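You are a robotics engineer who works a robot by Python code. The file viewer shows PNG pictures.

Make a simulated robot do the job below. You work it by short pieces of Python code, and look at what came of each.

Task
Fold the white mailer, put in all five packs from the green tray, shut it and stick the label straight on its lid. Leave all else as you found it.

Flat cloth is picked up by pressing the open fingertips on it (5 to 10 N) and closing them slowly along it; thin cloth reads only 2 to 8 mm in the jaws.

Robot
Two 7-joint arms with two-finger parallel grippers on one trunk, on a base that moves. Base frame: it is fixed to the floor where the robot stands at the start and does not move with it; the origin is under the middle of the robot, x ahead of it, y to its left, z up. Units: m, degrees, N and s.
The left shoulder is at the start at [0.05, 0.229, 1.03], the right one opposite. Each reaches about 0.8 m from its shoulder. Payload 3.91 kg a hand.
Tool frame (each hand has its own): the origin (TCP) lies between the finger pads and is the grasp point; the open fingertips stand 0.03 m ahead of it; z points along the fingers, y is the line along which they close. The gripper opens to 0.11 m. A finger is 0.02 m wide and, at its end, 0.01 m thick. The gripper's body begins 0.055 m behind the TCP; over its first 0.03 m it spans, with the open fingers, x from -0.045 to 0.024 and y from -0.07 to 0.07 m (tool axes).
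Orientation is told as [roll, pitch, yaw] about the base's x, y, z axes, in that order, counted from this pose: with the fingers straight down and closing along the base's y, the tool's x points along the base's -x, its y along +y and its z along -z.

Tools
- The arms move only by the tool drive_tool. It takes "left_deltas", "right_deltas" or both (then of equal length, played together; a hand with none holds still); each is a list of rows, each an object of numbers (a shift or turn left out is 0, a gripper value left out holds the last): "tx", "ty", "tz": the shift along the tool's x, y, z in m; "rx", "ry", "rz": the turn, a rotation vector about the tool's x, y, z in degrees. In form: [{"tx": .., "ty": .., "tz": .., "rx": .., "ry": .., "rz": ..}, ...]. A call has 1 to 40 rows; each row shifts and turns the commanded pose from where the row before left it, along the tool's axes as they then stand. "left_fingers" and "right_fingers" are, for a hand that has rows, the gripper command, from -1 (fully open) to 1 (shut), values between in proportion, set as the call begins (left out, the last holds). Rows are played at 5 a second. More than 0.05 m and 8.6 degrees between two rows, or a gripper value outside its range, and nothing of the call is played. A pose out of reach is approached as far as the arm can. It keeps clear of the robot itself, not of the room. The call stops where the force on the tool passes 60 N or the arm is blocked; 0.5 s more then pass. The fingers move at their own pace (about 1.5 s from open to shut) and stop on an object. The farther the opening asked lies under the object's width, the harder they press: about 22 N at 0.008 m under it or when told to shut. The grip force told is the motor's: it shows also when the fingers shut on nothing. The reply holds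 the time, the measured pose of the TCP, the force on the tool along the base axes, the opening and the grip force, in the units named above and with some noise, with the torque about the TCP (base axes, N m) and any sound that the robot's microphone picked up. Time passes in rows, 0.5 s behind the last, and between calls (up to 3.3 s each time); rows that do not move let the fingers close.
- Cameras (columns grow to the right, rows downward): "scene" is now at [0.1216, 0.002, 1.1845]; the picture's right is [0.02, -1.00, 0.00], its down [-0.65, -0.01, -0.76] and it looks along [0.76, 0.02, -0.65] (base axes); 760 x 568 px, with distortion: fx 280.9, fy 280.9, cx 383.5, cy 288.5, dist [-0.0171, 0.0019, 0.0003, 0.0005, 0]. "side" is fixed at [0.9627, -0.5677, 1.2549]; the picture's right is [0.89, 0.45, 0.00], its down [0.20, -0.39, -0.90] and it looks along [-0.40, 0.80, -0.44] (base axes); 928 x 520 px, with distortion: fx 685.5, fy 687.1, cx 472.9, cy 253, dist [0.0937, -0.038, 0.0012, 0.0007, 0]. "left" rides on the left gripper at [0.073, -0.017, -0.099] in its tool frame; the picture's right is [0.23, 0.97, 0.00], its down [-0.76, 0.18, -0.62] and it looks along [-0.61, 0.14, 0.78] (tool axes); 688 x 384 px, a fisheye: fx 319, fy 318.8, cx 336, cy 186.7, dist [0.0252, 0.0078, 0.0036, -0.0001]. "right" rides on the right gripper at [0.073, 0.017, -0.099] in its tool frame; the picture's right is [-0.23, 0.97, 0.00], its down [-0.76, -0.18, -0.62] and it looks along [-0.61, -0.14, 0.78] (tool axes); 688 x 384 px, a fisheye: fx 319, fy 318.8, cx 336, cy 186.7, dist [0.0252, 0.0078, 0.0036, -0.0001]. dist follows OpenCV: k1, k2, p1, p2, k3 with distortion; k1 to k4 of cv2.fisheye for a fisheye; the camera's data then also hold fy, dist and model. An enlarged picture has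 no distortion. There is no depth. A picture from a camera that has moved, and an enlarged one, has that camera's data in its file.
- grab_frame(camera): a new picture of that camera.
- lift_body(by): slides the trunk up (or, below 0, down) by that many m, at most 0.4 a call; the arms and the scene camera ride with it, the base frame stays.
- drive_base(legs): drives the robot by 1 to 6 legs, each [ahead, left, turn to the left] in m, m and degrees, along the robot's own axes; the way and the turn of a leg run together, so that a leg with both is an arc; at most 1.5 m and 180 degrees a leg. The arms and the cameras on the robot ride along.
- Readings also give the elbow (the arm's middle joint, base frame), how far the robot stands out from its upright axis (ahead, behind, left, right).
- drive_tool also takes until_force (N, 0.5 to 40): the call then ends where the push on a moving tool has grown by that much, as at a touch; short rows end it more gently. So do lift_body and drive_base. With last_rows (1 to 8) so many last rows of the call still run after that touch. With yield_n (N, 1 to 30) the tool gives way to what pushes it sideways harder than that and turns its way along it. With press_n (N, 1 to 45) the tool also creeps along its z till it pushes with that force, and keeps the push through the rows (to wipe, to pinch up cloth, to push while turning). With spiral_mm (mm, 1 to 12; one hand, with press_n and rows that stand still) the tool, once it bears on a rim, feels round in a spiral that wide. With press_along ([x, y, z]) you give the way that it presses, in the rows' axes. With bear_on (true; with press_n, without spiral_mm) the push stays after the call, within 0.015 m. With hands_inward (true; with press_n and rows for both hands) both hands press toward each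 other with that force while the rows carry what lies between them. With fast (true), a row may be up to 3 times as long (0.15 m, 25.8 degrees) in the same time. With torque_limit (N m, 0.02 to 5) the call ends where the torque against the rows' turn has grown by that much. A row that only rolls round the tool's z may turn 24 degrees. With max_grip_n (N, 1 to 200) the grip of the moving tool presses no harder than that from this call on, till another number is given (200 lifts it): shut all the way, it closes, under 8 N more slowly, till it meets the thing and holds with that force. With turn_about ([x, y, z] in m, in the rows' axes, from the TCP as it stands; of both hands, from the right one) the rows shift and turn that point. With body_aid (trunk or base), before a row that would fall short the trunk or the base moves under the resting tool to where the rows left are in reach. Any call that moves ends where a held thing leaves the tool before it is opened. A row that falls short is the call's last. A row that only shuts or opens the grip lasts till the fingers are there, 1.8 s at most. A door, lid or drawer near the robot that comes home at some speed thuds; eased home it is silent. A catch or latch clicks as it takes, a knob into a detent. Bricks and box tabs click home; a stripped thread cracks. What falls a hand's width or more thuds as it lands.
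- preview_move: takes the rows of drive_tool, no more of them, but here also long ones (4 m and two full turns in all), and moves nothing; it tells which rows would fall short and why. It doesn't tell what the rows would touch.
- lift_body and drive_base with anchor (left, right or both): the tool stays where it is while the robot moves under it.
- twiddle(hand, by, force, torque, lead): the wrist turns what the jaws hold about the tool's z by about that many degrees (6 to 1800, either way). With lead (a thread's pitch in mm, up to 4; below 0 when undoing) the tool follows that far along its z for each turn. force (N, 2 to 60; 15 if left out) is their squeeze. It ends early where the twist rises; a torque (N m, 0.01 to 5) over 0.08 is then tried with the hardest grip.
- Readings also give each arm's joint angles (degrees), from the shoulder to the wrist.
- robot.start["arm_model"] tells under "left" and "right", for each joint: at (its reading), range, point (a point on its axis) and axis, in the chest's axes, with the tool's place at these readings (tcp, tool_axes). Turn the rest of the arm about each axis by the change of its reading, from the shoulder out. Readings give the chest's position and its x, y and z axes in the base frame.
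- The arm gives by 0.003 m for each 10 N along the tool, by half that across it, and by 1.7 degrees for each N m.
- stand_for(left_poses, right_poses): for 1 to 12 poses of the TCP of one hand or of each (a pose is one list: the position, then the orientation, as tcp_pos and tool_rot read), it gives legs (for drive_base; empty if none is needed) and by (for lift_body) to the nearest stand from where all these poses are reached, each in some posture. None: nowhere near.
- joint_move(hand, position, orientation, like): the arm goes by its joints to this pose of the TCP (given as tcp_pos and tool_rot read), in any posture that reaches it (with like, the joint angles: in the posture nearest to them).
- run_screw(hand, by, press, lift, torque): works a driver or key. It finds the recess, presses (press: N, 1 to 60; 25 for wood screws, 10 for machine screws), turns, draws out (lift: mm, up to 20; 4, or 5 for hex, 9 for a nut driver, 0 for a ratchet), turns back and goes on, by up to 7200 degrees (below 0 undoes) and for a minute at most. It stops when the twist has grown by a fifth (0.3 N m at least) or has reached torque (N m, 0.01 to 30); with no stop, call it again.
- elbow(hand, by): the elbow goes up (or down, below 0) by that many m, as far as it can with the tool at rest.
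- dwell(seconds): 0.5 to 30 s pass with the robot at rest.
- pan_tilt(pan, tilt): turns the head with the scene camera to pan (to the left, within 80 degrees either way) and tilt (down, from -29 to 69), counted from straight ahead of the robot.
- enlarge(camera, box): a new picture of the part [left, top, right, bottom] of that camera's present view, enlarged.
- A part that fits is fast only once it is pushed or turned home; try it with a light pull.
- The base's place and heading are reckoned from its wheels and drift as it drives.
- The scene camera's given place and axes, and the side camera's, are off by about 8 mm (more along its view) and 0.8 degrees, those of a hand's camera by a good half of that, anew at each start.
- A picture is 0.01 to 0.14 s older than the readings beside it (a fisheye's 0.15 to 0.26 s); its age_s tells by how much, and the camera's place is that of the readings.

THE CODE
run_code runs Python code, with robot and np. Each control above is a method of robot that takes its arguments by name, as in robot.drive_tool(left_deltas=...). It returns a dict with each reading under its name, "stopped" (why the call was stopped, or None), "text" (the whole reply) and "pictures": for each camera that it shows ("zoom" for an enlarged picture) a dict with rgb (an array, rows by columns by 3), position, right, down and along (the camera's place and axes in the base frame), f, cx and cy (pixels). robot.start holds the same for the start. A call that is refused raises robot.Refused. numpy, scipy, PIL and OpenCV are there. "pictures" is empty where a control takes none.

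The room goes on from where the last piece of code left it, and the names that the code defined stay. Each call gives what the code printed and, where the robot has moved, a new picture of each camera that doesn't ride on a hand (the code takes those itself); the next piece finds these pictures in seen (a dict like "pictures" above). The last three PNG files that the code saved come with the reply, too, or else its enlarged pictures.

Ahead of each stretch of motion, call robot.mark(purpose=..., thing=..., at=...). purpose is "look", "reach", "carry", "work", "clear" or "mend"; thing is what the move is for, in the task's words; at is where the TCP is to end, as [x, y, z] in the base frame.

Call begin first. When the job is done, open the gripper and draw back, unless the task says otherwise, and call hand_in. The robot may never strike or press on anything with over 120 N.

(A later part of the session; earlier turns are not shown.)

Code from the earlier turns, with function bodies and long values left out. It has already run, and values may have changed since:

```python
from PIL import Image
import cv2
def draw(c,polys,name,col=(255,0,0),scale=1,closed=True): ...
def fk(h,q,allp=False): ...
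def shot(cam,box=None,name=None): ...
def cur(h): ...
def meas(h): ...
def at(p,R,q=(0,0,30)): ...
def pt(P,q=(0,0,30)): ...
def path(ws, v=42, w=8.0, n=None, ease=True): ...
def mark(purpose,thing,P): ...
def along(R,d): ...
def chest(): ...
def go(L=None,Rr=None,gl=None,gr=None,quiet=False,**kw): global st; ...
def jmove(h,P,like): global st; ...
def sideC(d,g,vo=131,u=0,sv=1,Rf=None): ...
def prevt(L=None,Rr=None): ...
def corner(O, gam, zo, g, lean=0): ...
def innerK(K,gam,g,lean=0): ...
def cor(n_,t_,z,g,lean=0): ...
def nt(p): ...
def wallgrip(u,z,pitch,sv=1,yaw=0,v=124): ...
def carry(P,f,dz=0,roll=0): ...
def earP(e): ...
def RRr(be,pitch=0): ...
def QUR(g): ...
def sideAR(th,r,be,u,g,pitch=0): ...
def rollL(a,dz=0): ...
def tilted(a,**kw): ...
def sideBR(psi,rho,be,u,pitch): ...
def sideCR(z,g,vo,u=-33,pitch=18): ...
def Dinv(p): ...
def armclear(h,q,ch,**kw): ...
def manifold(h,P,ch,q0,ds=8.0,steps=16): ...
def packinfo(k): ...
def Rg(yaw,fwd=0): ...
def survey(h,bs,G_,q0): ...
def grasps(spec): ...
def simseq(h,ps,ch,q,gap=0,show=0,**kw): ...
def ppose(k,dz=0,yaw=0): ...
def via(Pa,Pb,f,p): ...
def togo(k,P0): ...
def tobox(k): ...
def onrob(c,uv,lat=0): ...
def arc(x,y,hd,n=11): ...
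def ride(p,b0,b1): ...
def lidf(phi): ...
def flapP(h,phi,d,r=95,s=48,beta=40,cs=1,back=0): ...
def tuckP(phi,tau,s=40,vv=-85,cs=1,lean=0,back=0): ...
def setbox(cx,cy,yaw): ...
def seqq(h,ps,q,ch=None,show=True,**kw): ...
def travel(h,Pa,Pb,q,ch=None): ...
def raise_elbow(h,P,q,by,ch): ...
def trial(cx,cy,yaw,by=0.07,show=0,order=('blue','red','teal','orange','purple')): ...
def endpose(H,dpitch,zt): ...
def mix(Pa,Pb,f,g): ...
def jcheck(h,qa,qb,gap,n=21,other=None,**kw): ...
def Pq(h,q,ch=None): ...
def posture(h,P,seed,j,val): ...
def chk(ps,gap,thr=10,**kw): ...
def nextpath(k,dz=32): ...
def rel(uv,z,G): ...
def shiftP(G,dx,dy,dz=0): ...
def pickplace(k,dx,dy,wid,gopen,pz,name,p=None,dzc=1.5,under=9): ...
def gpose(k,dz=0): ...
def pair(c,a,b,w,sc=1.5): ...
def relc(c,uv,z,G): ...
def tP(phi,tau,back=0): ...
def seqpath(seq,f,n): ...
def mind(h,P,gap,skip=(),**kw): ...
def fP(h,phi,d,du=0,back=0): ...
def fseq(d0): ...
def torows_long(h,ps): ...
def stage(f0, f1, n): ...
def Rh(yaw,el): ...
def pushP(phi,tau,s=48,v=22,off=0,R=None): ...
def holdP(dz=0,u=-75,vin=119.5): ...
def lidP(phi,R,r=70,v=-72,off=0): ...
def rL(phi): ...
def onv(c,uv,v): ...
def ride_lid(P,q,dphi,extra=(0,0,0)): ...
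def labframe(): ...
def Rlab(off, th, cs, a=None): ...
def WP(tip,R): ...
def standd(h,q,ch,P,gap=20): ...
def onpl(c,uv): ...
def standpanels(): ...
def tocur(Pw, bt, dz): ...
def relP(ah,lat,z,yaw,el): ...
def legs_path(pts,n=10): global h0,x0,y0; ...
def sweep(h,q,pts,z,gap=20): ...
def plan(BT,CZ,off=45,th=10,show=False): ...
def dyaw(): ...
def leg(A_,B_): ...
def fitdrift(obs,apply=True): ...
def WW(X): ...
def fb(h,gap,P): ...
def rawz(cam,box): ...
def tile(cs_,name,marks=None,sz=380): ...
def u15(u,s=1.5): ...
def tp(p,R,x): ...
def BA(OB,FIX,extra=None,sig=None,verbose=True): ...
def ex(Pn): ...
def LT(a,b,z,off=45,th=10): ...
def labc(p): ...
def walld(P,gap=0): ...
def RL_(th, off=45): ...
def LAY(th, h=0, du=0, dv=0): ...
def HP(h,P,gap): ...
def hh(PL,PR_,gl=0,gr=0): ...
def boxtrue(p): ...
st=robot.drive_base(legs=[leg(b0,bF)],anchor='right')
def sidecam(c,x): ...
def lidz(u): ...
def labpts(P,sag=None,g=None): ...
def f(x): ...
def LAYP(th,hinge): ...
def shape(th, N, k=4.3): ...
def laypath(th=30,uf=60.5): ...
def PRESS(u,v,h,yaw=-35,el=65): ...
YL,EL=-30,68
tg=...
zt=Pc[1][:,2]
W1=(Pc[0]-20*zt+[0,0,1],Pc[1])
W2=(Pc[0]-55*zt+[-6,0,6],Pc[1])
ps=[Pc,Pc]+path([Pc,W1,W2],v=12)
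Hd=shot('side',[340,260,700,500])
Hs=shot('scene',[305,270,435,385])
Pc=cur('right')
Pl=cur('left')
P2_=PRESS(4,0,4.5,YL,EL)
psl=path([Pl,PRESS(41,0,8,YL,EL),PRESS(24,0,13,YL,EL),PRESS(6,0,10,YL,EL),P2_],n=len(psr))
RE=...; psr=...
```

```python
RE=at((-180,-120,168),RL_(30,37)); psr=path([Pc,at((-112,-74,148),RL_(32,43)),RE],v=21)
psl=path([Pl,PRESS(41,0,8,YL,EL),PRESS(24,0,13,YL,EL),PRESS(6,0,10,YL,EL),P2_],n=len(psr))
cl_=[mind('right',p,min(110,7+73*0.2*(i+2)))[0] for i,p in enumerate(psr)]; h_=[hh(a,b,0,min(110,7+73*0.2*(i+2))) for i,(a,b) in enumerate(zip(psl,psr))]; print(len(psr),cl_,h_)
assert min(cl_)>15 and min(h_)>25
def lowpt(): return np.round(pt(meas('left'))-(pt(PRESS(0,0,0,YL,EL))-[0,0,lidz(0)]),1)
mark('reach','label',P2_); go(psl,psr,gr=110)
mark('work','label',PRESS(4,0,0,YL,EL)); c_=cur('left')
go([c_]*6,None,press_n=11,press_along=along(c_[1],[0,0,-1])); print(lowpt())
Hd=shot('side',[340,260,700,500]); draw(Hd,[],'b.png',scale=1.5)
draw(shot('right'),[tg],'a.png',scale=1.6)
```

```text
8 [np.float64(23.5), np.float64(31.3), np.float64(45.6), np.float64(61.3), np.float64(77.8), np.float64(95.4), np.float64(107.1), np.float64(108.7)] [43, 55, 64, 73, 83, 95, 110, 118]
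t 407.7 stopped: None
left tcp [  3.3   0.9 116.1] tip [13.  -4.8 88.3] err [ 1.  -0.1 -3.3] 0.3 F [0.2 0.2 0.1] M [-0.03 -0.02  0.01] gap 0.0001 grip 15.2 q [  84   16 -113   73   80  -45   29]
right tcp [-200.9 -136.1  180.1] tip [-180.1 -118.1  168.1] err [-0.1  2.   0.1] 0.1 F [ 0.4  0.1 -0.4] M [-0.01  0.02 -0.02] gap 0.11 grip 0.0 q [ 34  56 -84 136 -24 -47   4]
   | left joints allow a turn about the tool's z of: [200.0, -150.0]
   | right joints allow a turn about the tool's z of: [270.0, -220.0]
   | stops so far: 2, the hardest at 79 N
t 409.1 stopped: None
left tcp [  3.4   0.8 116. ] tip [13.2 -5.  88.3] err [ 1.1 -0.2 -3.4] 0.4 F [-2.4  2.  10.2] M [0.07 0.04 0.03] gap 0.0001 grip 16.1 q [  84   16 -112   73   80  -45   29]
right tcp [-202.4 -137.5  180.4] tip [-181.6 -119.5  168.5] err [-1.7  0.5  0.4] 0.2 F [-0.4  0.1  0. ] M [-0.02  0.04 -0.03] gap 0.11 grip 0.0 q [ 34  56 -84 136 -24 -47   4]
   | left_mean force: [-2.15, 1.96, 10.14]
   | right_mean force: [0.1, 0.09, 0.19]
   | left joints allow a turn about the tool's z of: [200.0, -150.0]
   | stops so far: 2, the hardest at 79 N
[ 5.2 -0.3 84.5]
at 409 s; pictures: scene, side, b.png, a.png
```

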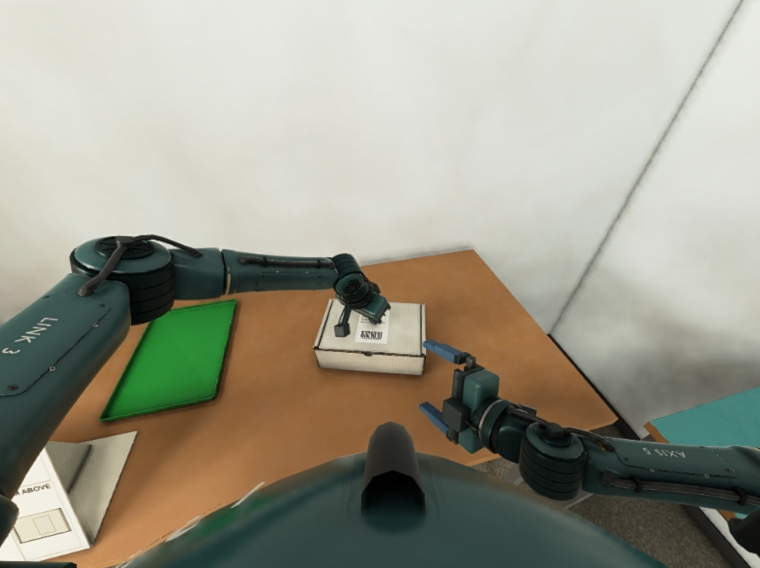

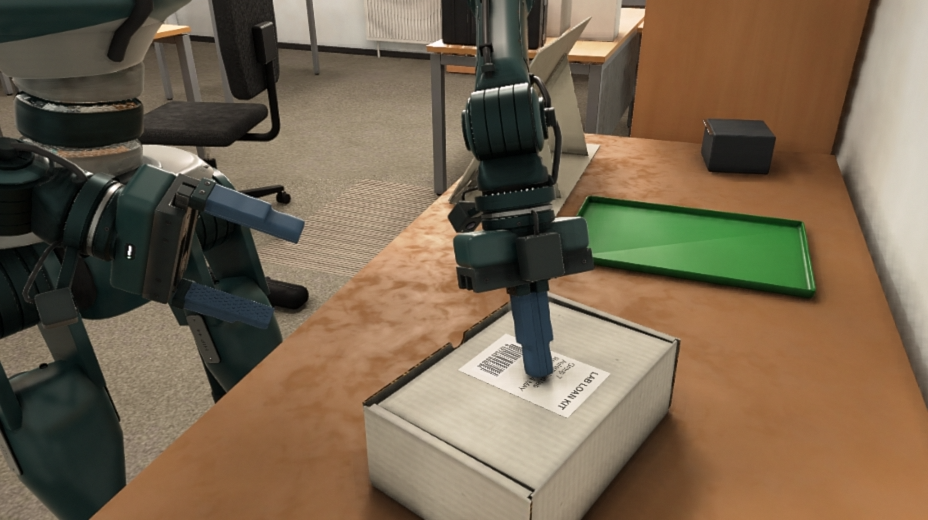

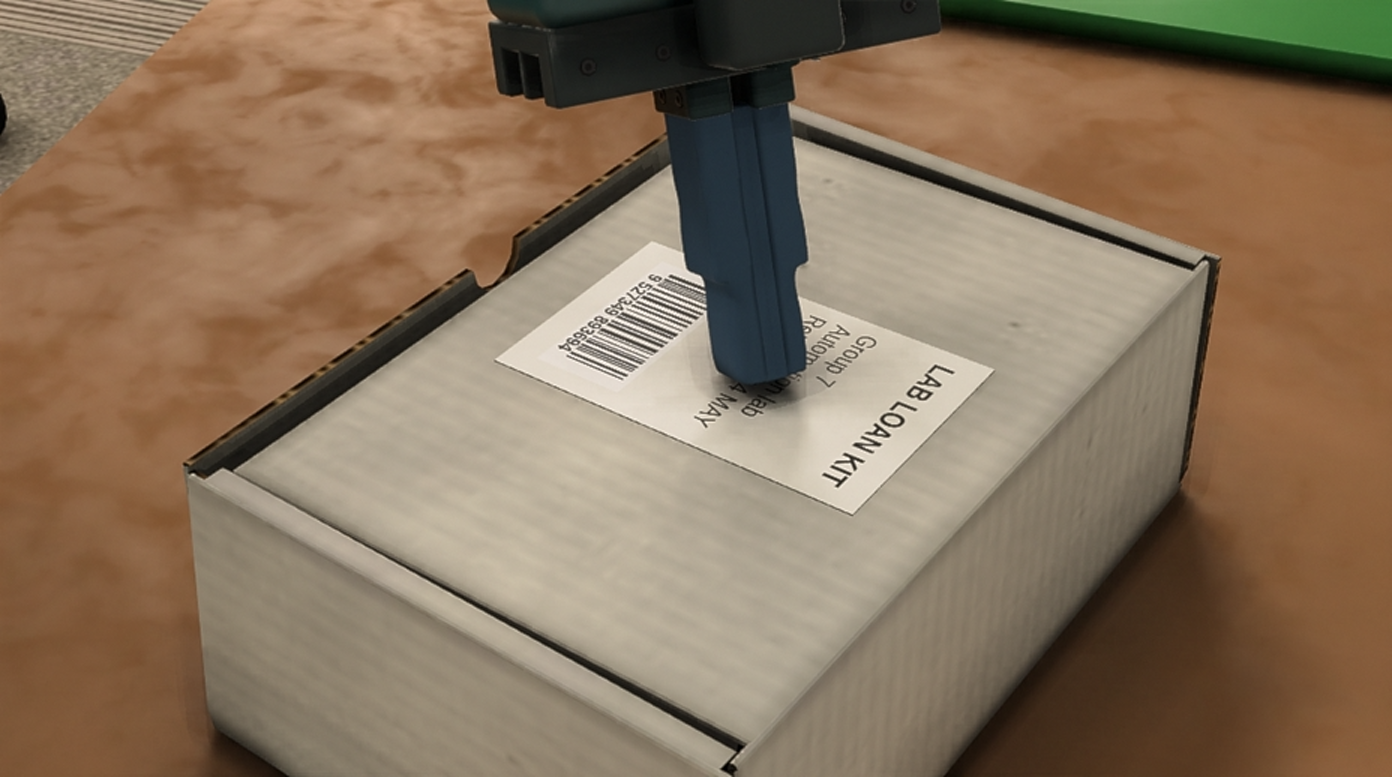

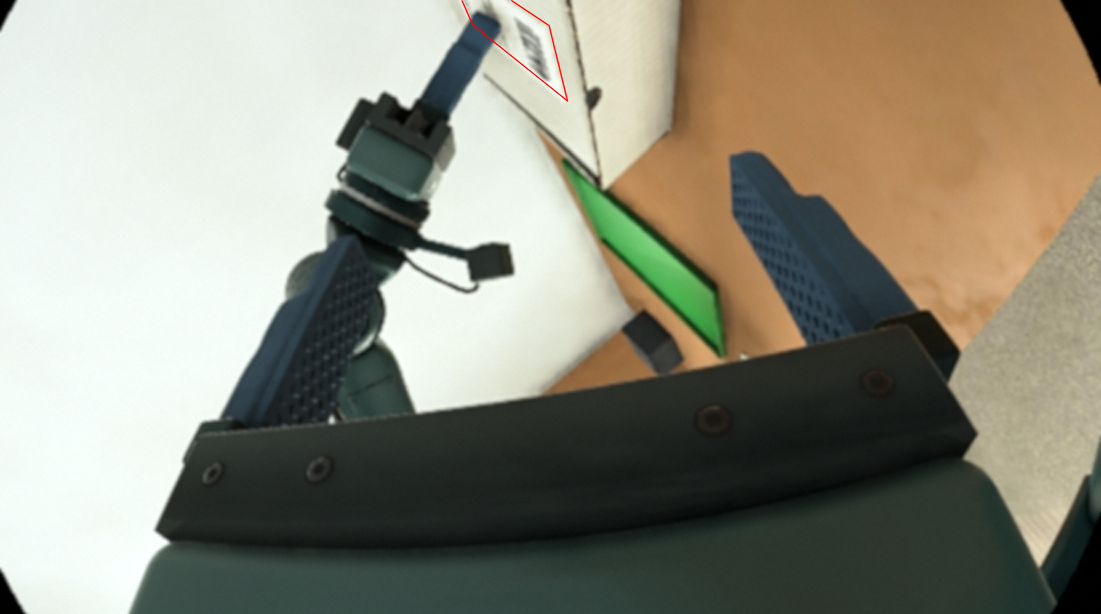

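```python
Pl=cur('left'); P3_=PRESS(-36,0,5,YL,EL)
psl=path([Pl,PRESS(2,0,9,YL,EL),PRESS(-16,0,13,YL,EL),PRESS(-34,0,10,YL,EL),P3_],n=6)
print(min(hh(p,cur('right'),0,110) for p in psl),mind('left',PRESS(-36,0,0,YL,EL),0,skip=('lid','tuck','dL','dR')))
mark('reach','label',P3_); go(psl,None); print(lowpt())
mark('work','label',PRESS(-36,0,0,YL,EL)); c_=cur('left')
go([c_]*7,None,press_n=11,press_along=along(c_[1],[0,0,-1])); print(lowpt())
Hd=shot('side',[340,260,700,500]); draw(Hd,[],'b.png',scale=1.5)
```

```text
96 (np.float64(39.2), 'f-/F')
t 410.6 stopped: None
left tcp [-38.7   0.9 115.8] tip [-28.9  -4.9  88. ] err [-1.  -0.1 -2.8] 0.2 F [-0.2 -1.1 -0.3] M [ 0.01 -0.06  0.05] gap 0.0001 grip 15.7 q [  85   21 -114   85   72  -46   40]
right tcp [-200.2 -136.6  180.2] tip [-179.4 -118.5  168.2] err [0.6 1.5 0.2] 0.1 F [0.1 0.  0. ] M [ 0.   -0.01 -0.04] gap 0.11 grip 0.1 q [ 34  56 -84 136 -23 -47   4]
   | left joints allow a turn about the tool's z of: [210.0, -140.0]
   | stops so far: 2, the hardest at 79 N
[-36.9  -0.2  84.3]
t 412.2 stopped: None
left tcp [-38.8   0.8 115.6] tip [-28.9  -5.   87.9] err [-1.1 -0.1 -3. ] 0.5 F [-2.2  1.9 10.9] M [0.04 0.02 0.02] gap 0.0001 grip 15.6 q [  85   21 -114   85   71  -46   40]
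right tcp [-201.7 -136.3  180.4] tip [-180.8 -118.2  168.5] err [-0.9  1.8  0.4] 0.2 F [0.2 0.  0.1] M [0. 0. 0.] gap 0.11 grip 0.1 q [ 34  56 -84 136 -24 -47   4]
   | left_mean force: [-1.63, 2.03, 9.94]
   | right_mean force: [0.04, 0.2, -0.17]
   | left joints allow a turn about the tool's z of: [220.0, -140.0]
   | stops so far: 2, the hardest at 79 N
[-36.9  -0.3  84.1]
at 412 s; pictures: scene, side, b.png
```

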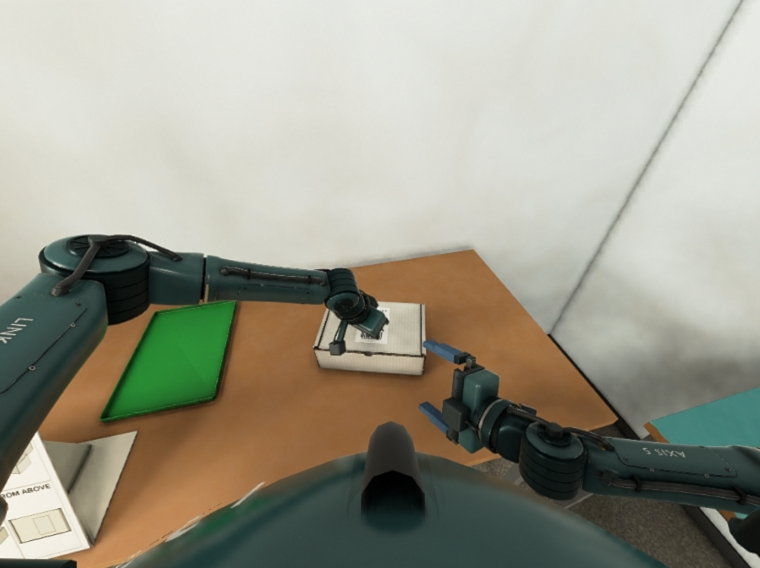

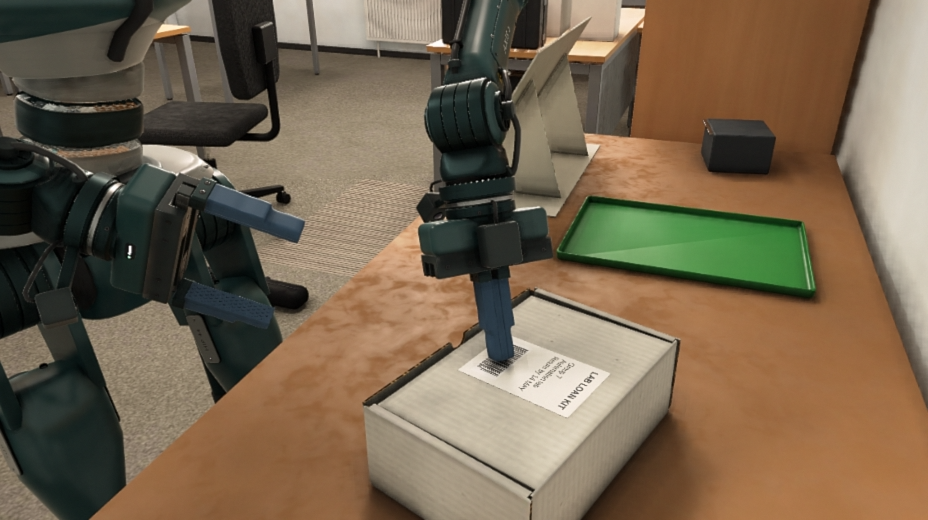

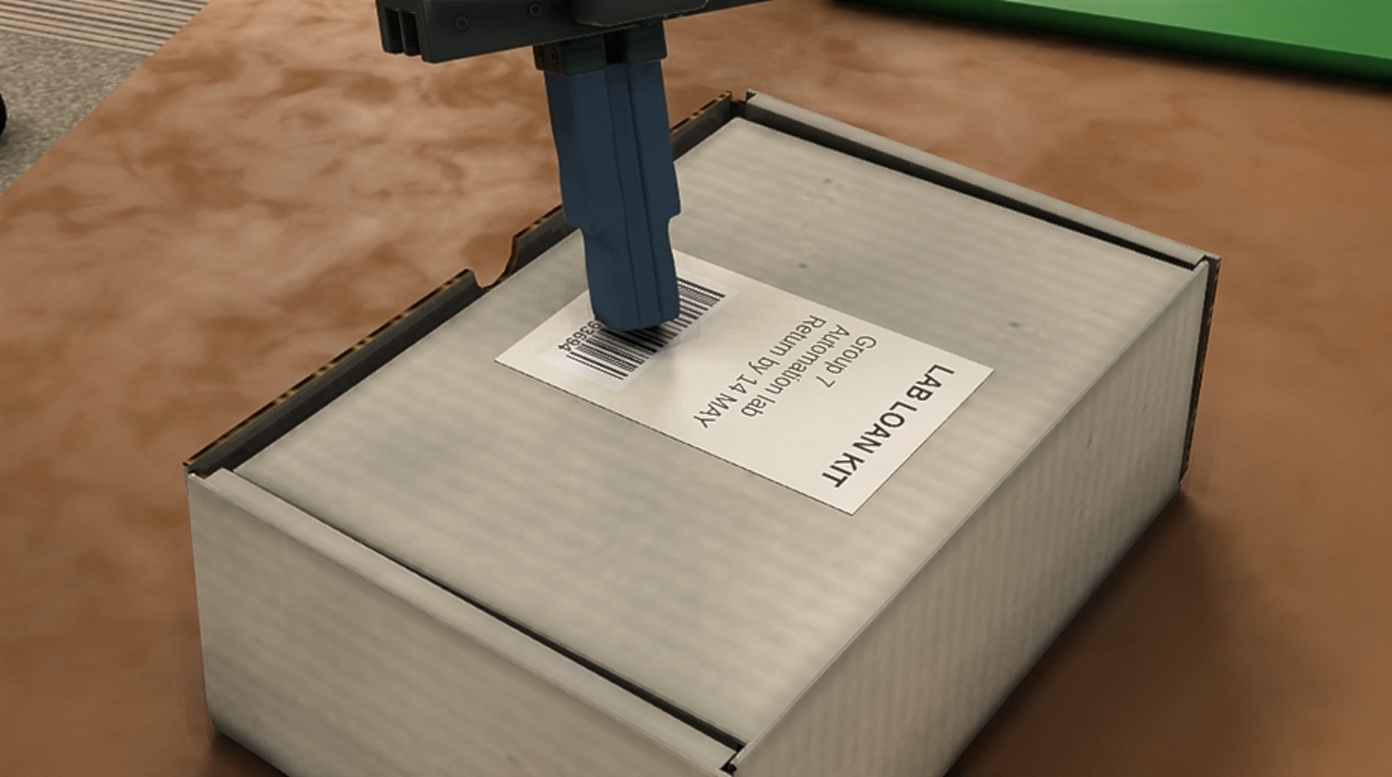

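```python
H0=shot('side',[340,260,700,500])
c_=cur('left'); ps=[c_]*4+[(c_[0]+np.array([-2.5*i,0,0]),c_[1]) for i in range(1,5)]
mark('work','label',ps[-1])
go(ps,None,press_n=2,press_along=along(c_[1],[0,0,-1])); print(lowpt())
H1=shot('side',[340,260,700,500]); draw(H1,[],'b.png',scale=1.5)
def shift_(a,b,x,y,r=14):
    A_=cv2.cvtColor(a['rgb'],cv2.COLOR_RGB2GRAY).astype(np.float32); B_=cv2.cvtColor(b['rgb'],cv2.COLOR_RGB2GRAY).astype(np.float32)
    x=int(x/1.5); y=int(y/1.5); t=A_[y-r:y+r,x-r:x+r]; m=cv2.matchTemplate(B_[y-r-25:y+r+25,x-r-25:x+r+25],t,cv2.TM_CCOEFF_NORMED); j,i=np.unravel_index(m.argmax(),m.shape); return int(i-25),int(j-25),round(float(m.max()),2)
print({k:shift_(H0,H1,*u) for k,u in dict(labelBR=(853,512),labelBL=(992,371),text=(880,430),boxBL=(1207,262),boxFR=(195,470),notch=(478,280)).items()})
```

```text
t 414.2 stopped: None
left tcp [-49.    0.8 114.7] tip [-39.2  -4.9  86.9] err [-1.1  0.6  2.3] 0.3 F [1.6 0.4 2.7] M [-0.05 -0.07  0.  ] gap 0.0001 grip 16.2 q [  85   22 -114   88   69  -46   43]
right tcp [-201.4 -136.   179.6] tip [-180.6 -118.   167.6] err [-0.6  2.1 -0.4] 0.1 F [-0.  -0.3 -0.4] M [0.01 0.   0.02] gap 0.11 grip 0.0 q [ 34  56 -84 136 -23 -47   4]
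   | left joints allow a turn about the tool's z of: [220.0, -180.0]
   | stops so far: 2, the hardest at 79 N
[-47.2  -0.3  83.2]
{'labelBR': (-5, -2, 0.98), 'labelBL': (-5, -1, 0.96), 'text': (-5, -2, 0.96), 'boxBL': (-4, -1, 0.97), 'boxFR': (-4, -2, 0.99), 'notch': (-3, -2, 0.98)}
at 414 s; pictures: scene, side, b.png
```

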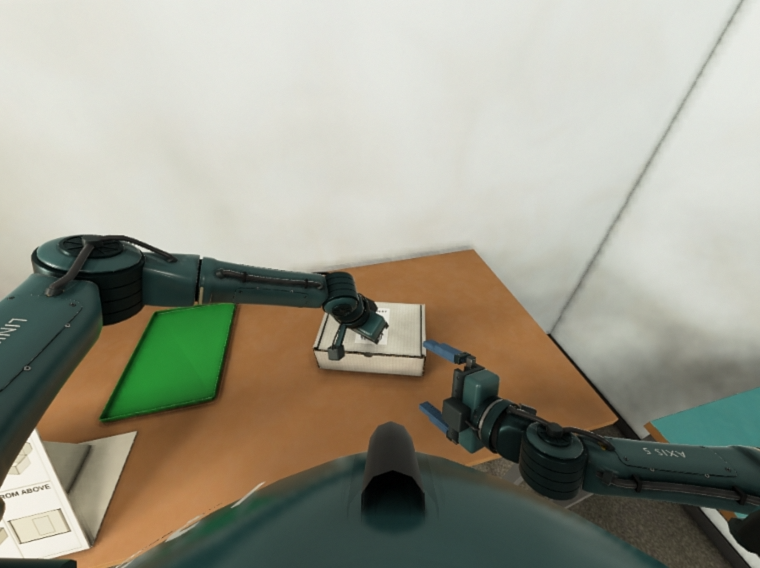

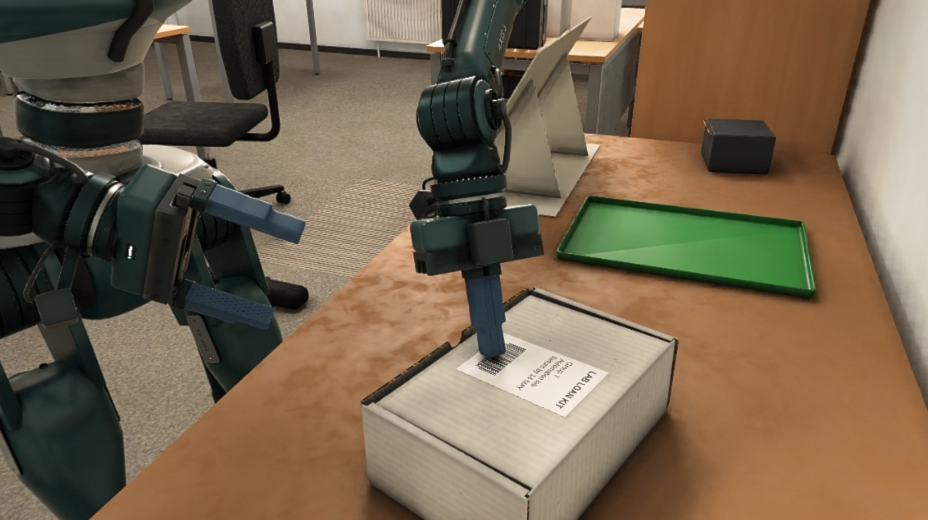

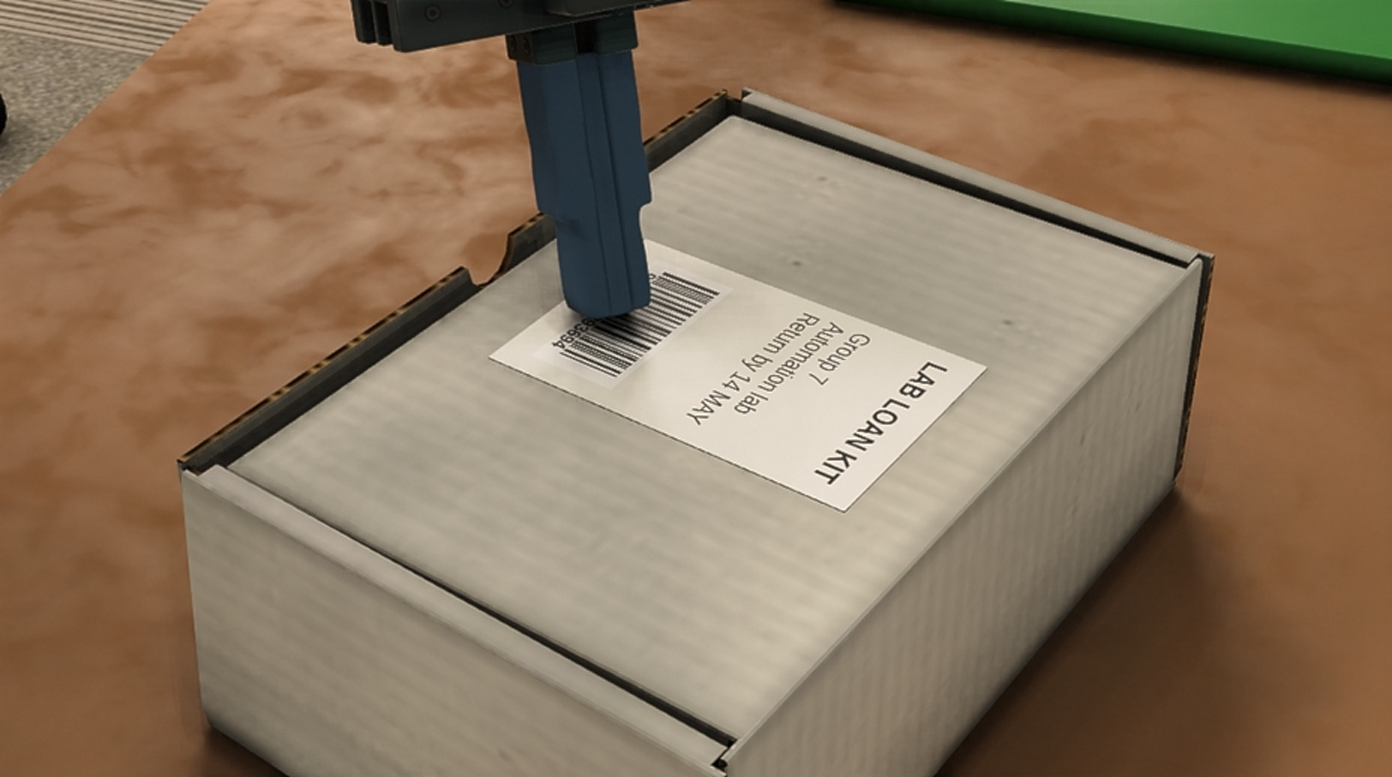

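```python
c_=cur('left'); LE=at((-140,130,215),Rh(-25,55))
ps=path([c_,(c_[0]+[-2,2,28],c_[1]),at((-75,50,175),Rh(-28,63)),LE],v=30)
gs=[min(110,73*0.2*(i+2)) for i in range(len(ps))]
cl_=[mind('left',p,g)[0] for p,g in zip(ps,gs)]; h_=[hh(p,cur('right'),g,110) for p,g in zip(ps,gs)]; print(len(ps),cl_,h_)
q=np.array(st['left_joint angles']); simseq('left',ps,chest(),q,110,show=2); r=prevt(ps,None)
qs=seqq('left',ps,q,show=False); sd=min(standd('left',x,chest(),p,110) for x,p in zip(qs,ps)); print(sd)
if sd>55 and 'every row' in r['text'] and min(h_)>40:
    mark('clear','label',LE); go(ps,None,gl=110)
    Fs=shot('scene',[300,285,440,390]); draw(Fs,[],'a.png',scale=1.5)
    Fd=shot('side',[340,260,700,520]); draw(Fd,[],'b.png',scale=1.5)
```

```text
9 [np.float64(15.4), np.float64(42.8), np.float64(62.4), np.float64(79.0), np.float64(91.9), np.float64(104.0), np.float64(118.4), np.float64(135.1), np.float64(142.9)] [90, 93, 102, 117, 128, 135, 150, 170, 180]
    0 [-40  -4 102] [  87   22 -113   89   71  -48   42] [  0  34 200 180 262]
    2 [-55  19 150] [  92   30 -112  100   69  -50   46] [  0  35 191 227 306]
    4 [-82  59 182] [  96   41 -112  112   65  -51   49] [  0  32 175 260 332]
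    6 [-114  100  205] [  98   54 -113  124   59  -51   51] [  0  20 168 291 347]
    8 [-140  130  215] [  99   64 -114  131   56  -50   50] [  0  13 167 314 351]
  end [  99   64 -114  131   56  -50   50] err 0.0 margin 13 stand 167 box 180 table 262
preview: every row is in reach
167
t 416.5 stopped: None
left tcp [-155.6  136.2  237.4] tip [-140.   128.8  212.9] err [ 0.  -1.1 -2.2] 0.2 F [ 0.1 -0.9  0.3] M [-0.02 -0.01 -0.04] gap 0.1101 grip 0.0 q [  98   64 -114  131   55  -49   50]
right tcp [-201.  -136.2  179.5] tip [-180.3 -118.2  167.5] err [-0.3  1.8 -0.5] 0.1 F [ 0.2 -0.5  0. ] M [ 0.01  0.02 -0.05] gap 0.11 grip 0.1 q [ 34  56 -84 136 -24 -46   4]
   | left joints allow a turn about the tool's z of: [240.0, -130.0]
   | stops so far: 2, the hardest at 79 N
at 416 s; pictures: scene, side, a.png, b.png
```

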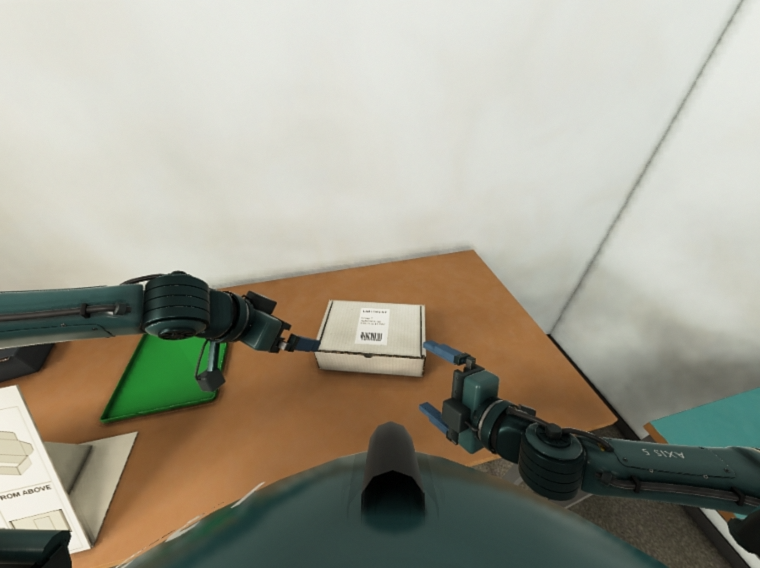

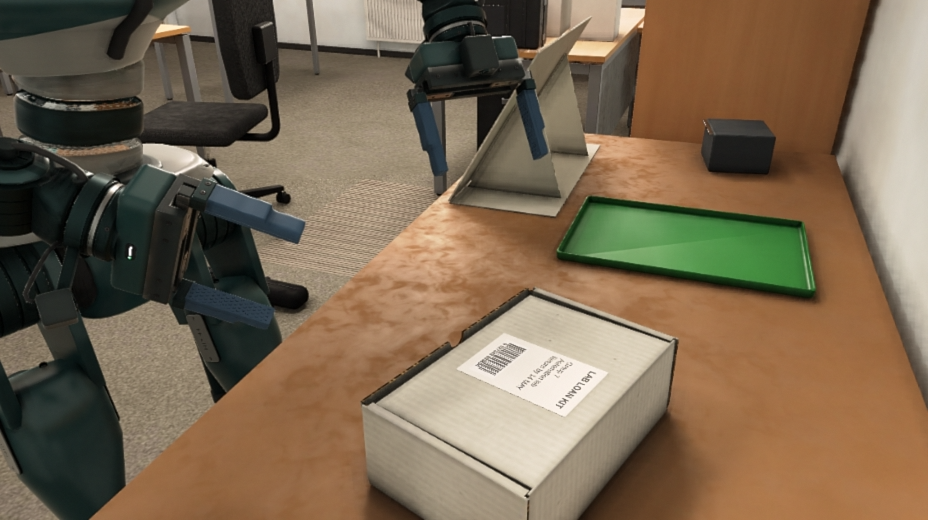

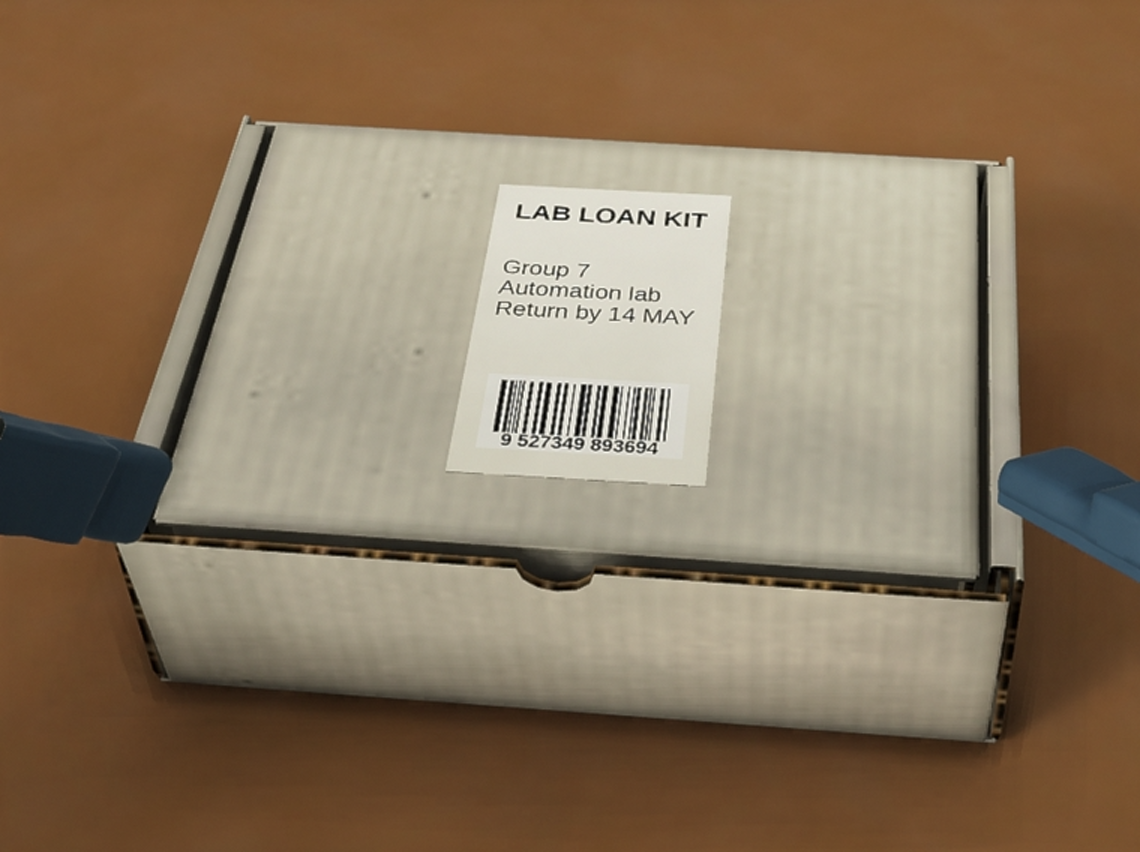

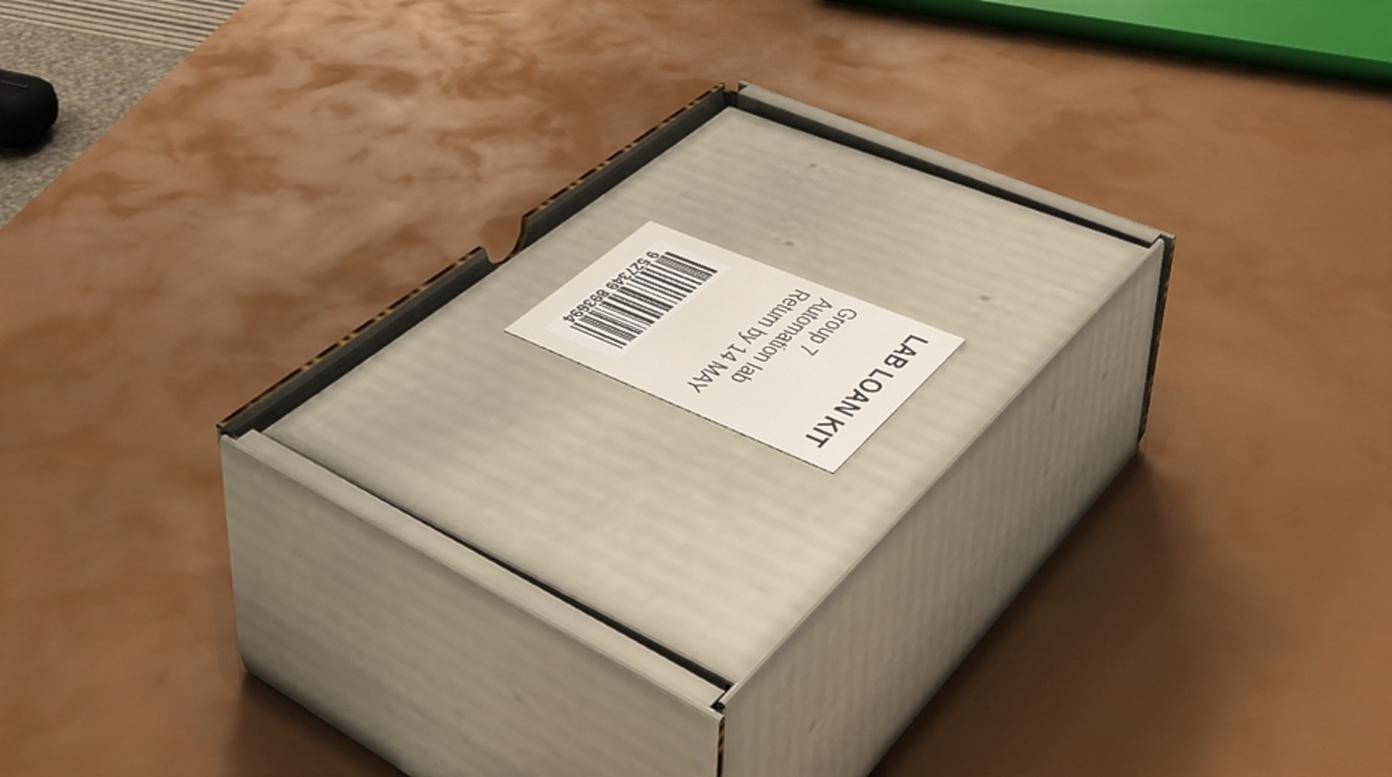

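```python
lid=np.float32([(156,521),(978,577),(977,163),(274,126)]); L_=np.float32([(-79,117.5),(-79,-117.5),(79,-117.5),(79,117.5)])
Hm=cv2.getPerspectiveTransform(lid,L_); lab=cv2.perspectiveTransform(np.float32([[(445,471),(706,486),(731,196),(499,184)]]),Hm)[0]
print(np.round(lab,1),'centre',np.round(lab.mean(0),1))
print('angles',[round(float(np.degrees(np.arctan2(d[1],d[0]))),2) for d in(lab[3]-lab[0],lab[2]-lab[1])],[round(float(np.degrees(np.arctan2(-d[0],d[1]))),2) for d in(lab[0]-lab[1],lab[3]-lab[2])])
s0=robot.start['pictures']['side']['rgb']; s1=shot('side')['rgb']
Image.fromarray(np.concatenate([s0,s1],0)).save('a.png')
Image.fromarray(((s0.astype(int)+s1)//2).astype(np.uint8)[0:330,400:900].repeat(2,0).repeat(2,1)).save('b.png')
draw(shot('left',[150,0,520,160]),[],'c.png',scale=1.3)
print(mind('left',meas('left'),110),mind('right',meas('right'),110))
```

```text
[[-55.3  37.1]
 [-54.6 -39.4]
 [ 58.6 -38.2]
 [ 58.3  37.9]] centre [ 1.8 -0.6]
angles [0.39, 0.58] [0.54, 0.2]
(np.float64(140.5), 'f+/sL') (np.float64(108.2), 'f+/table')
at 416 s; pictures: a.png, b.png, c.png
```

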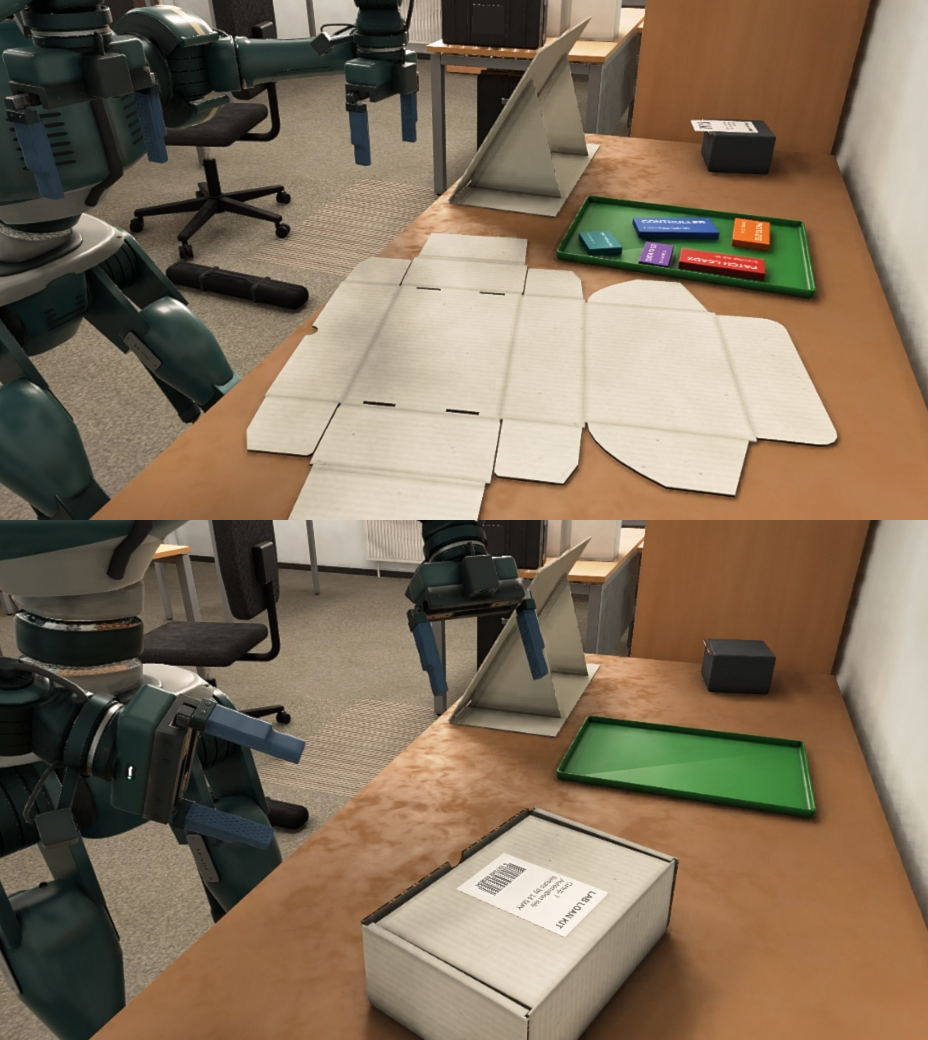

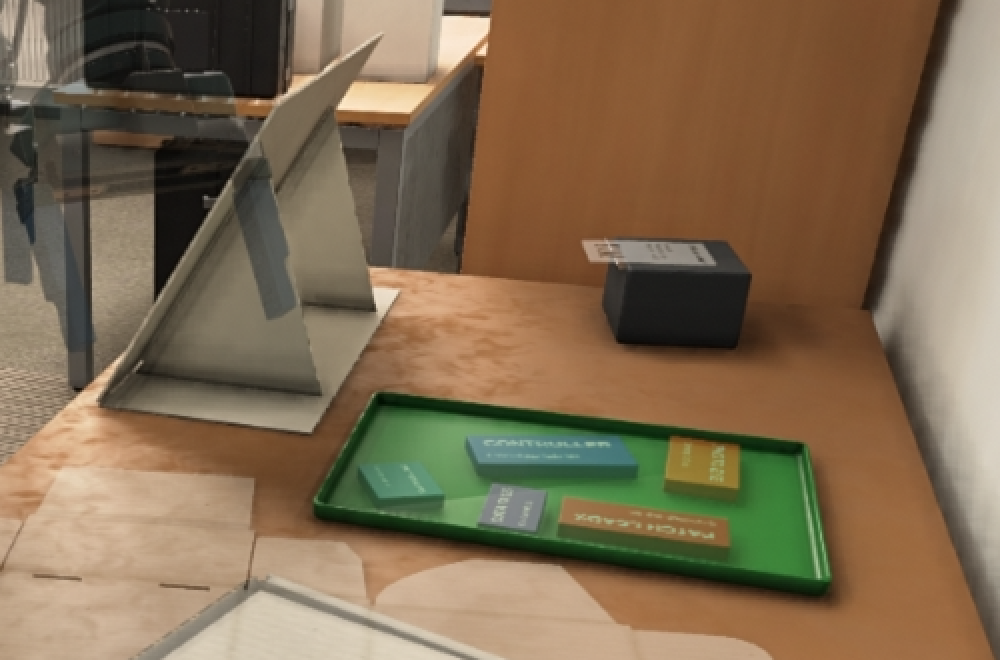

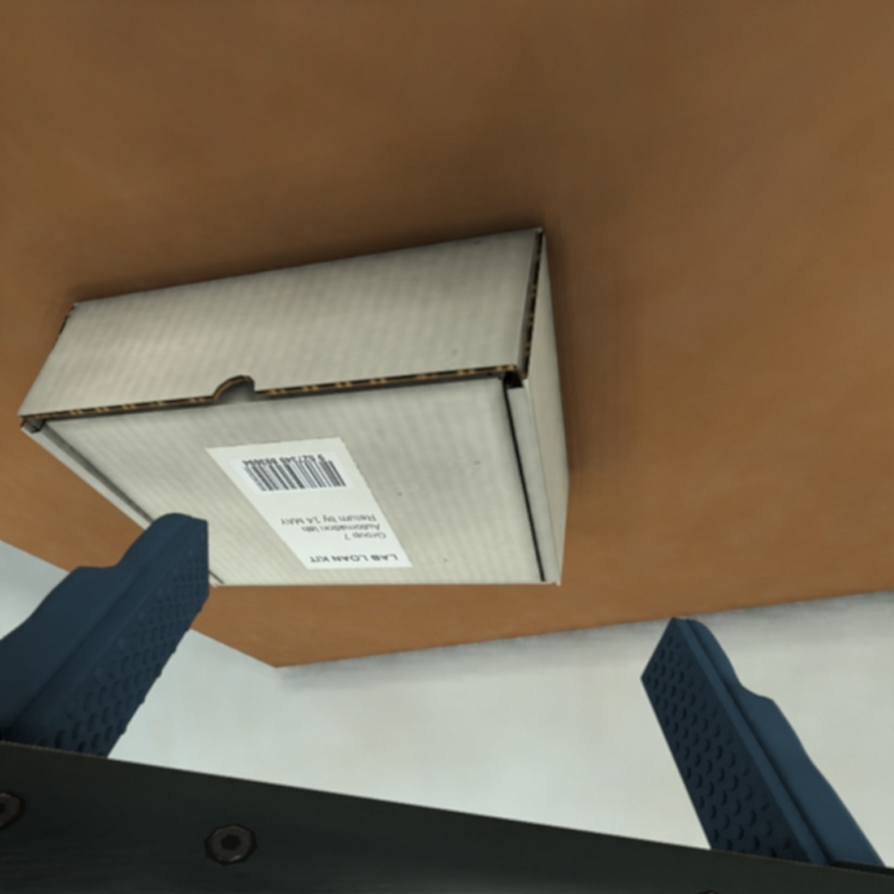

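Request:
hand_in()

```text
Handed in.
```

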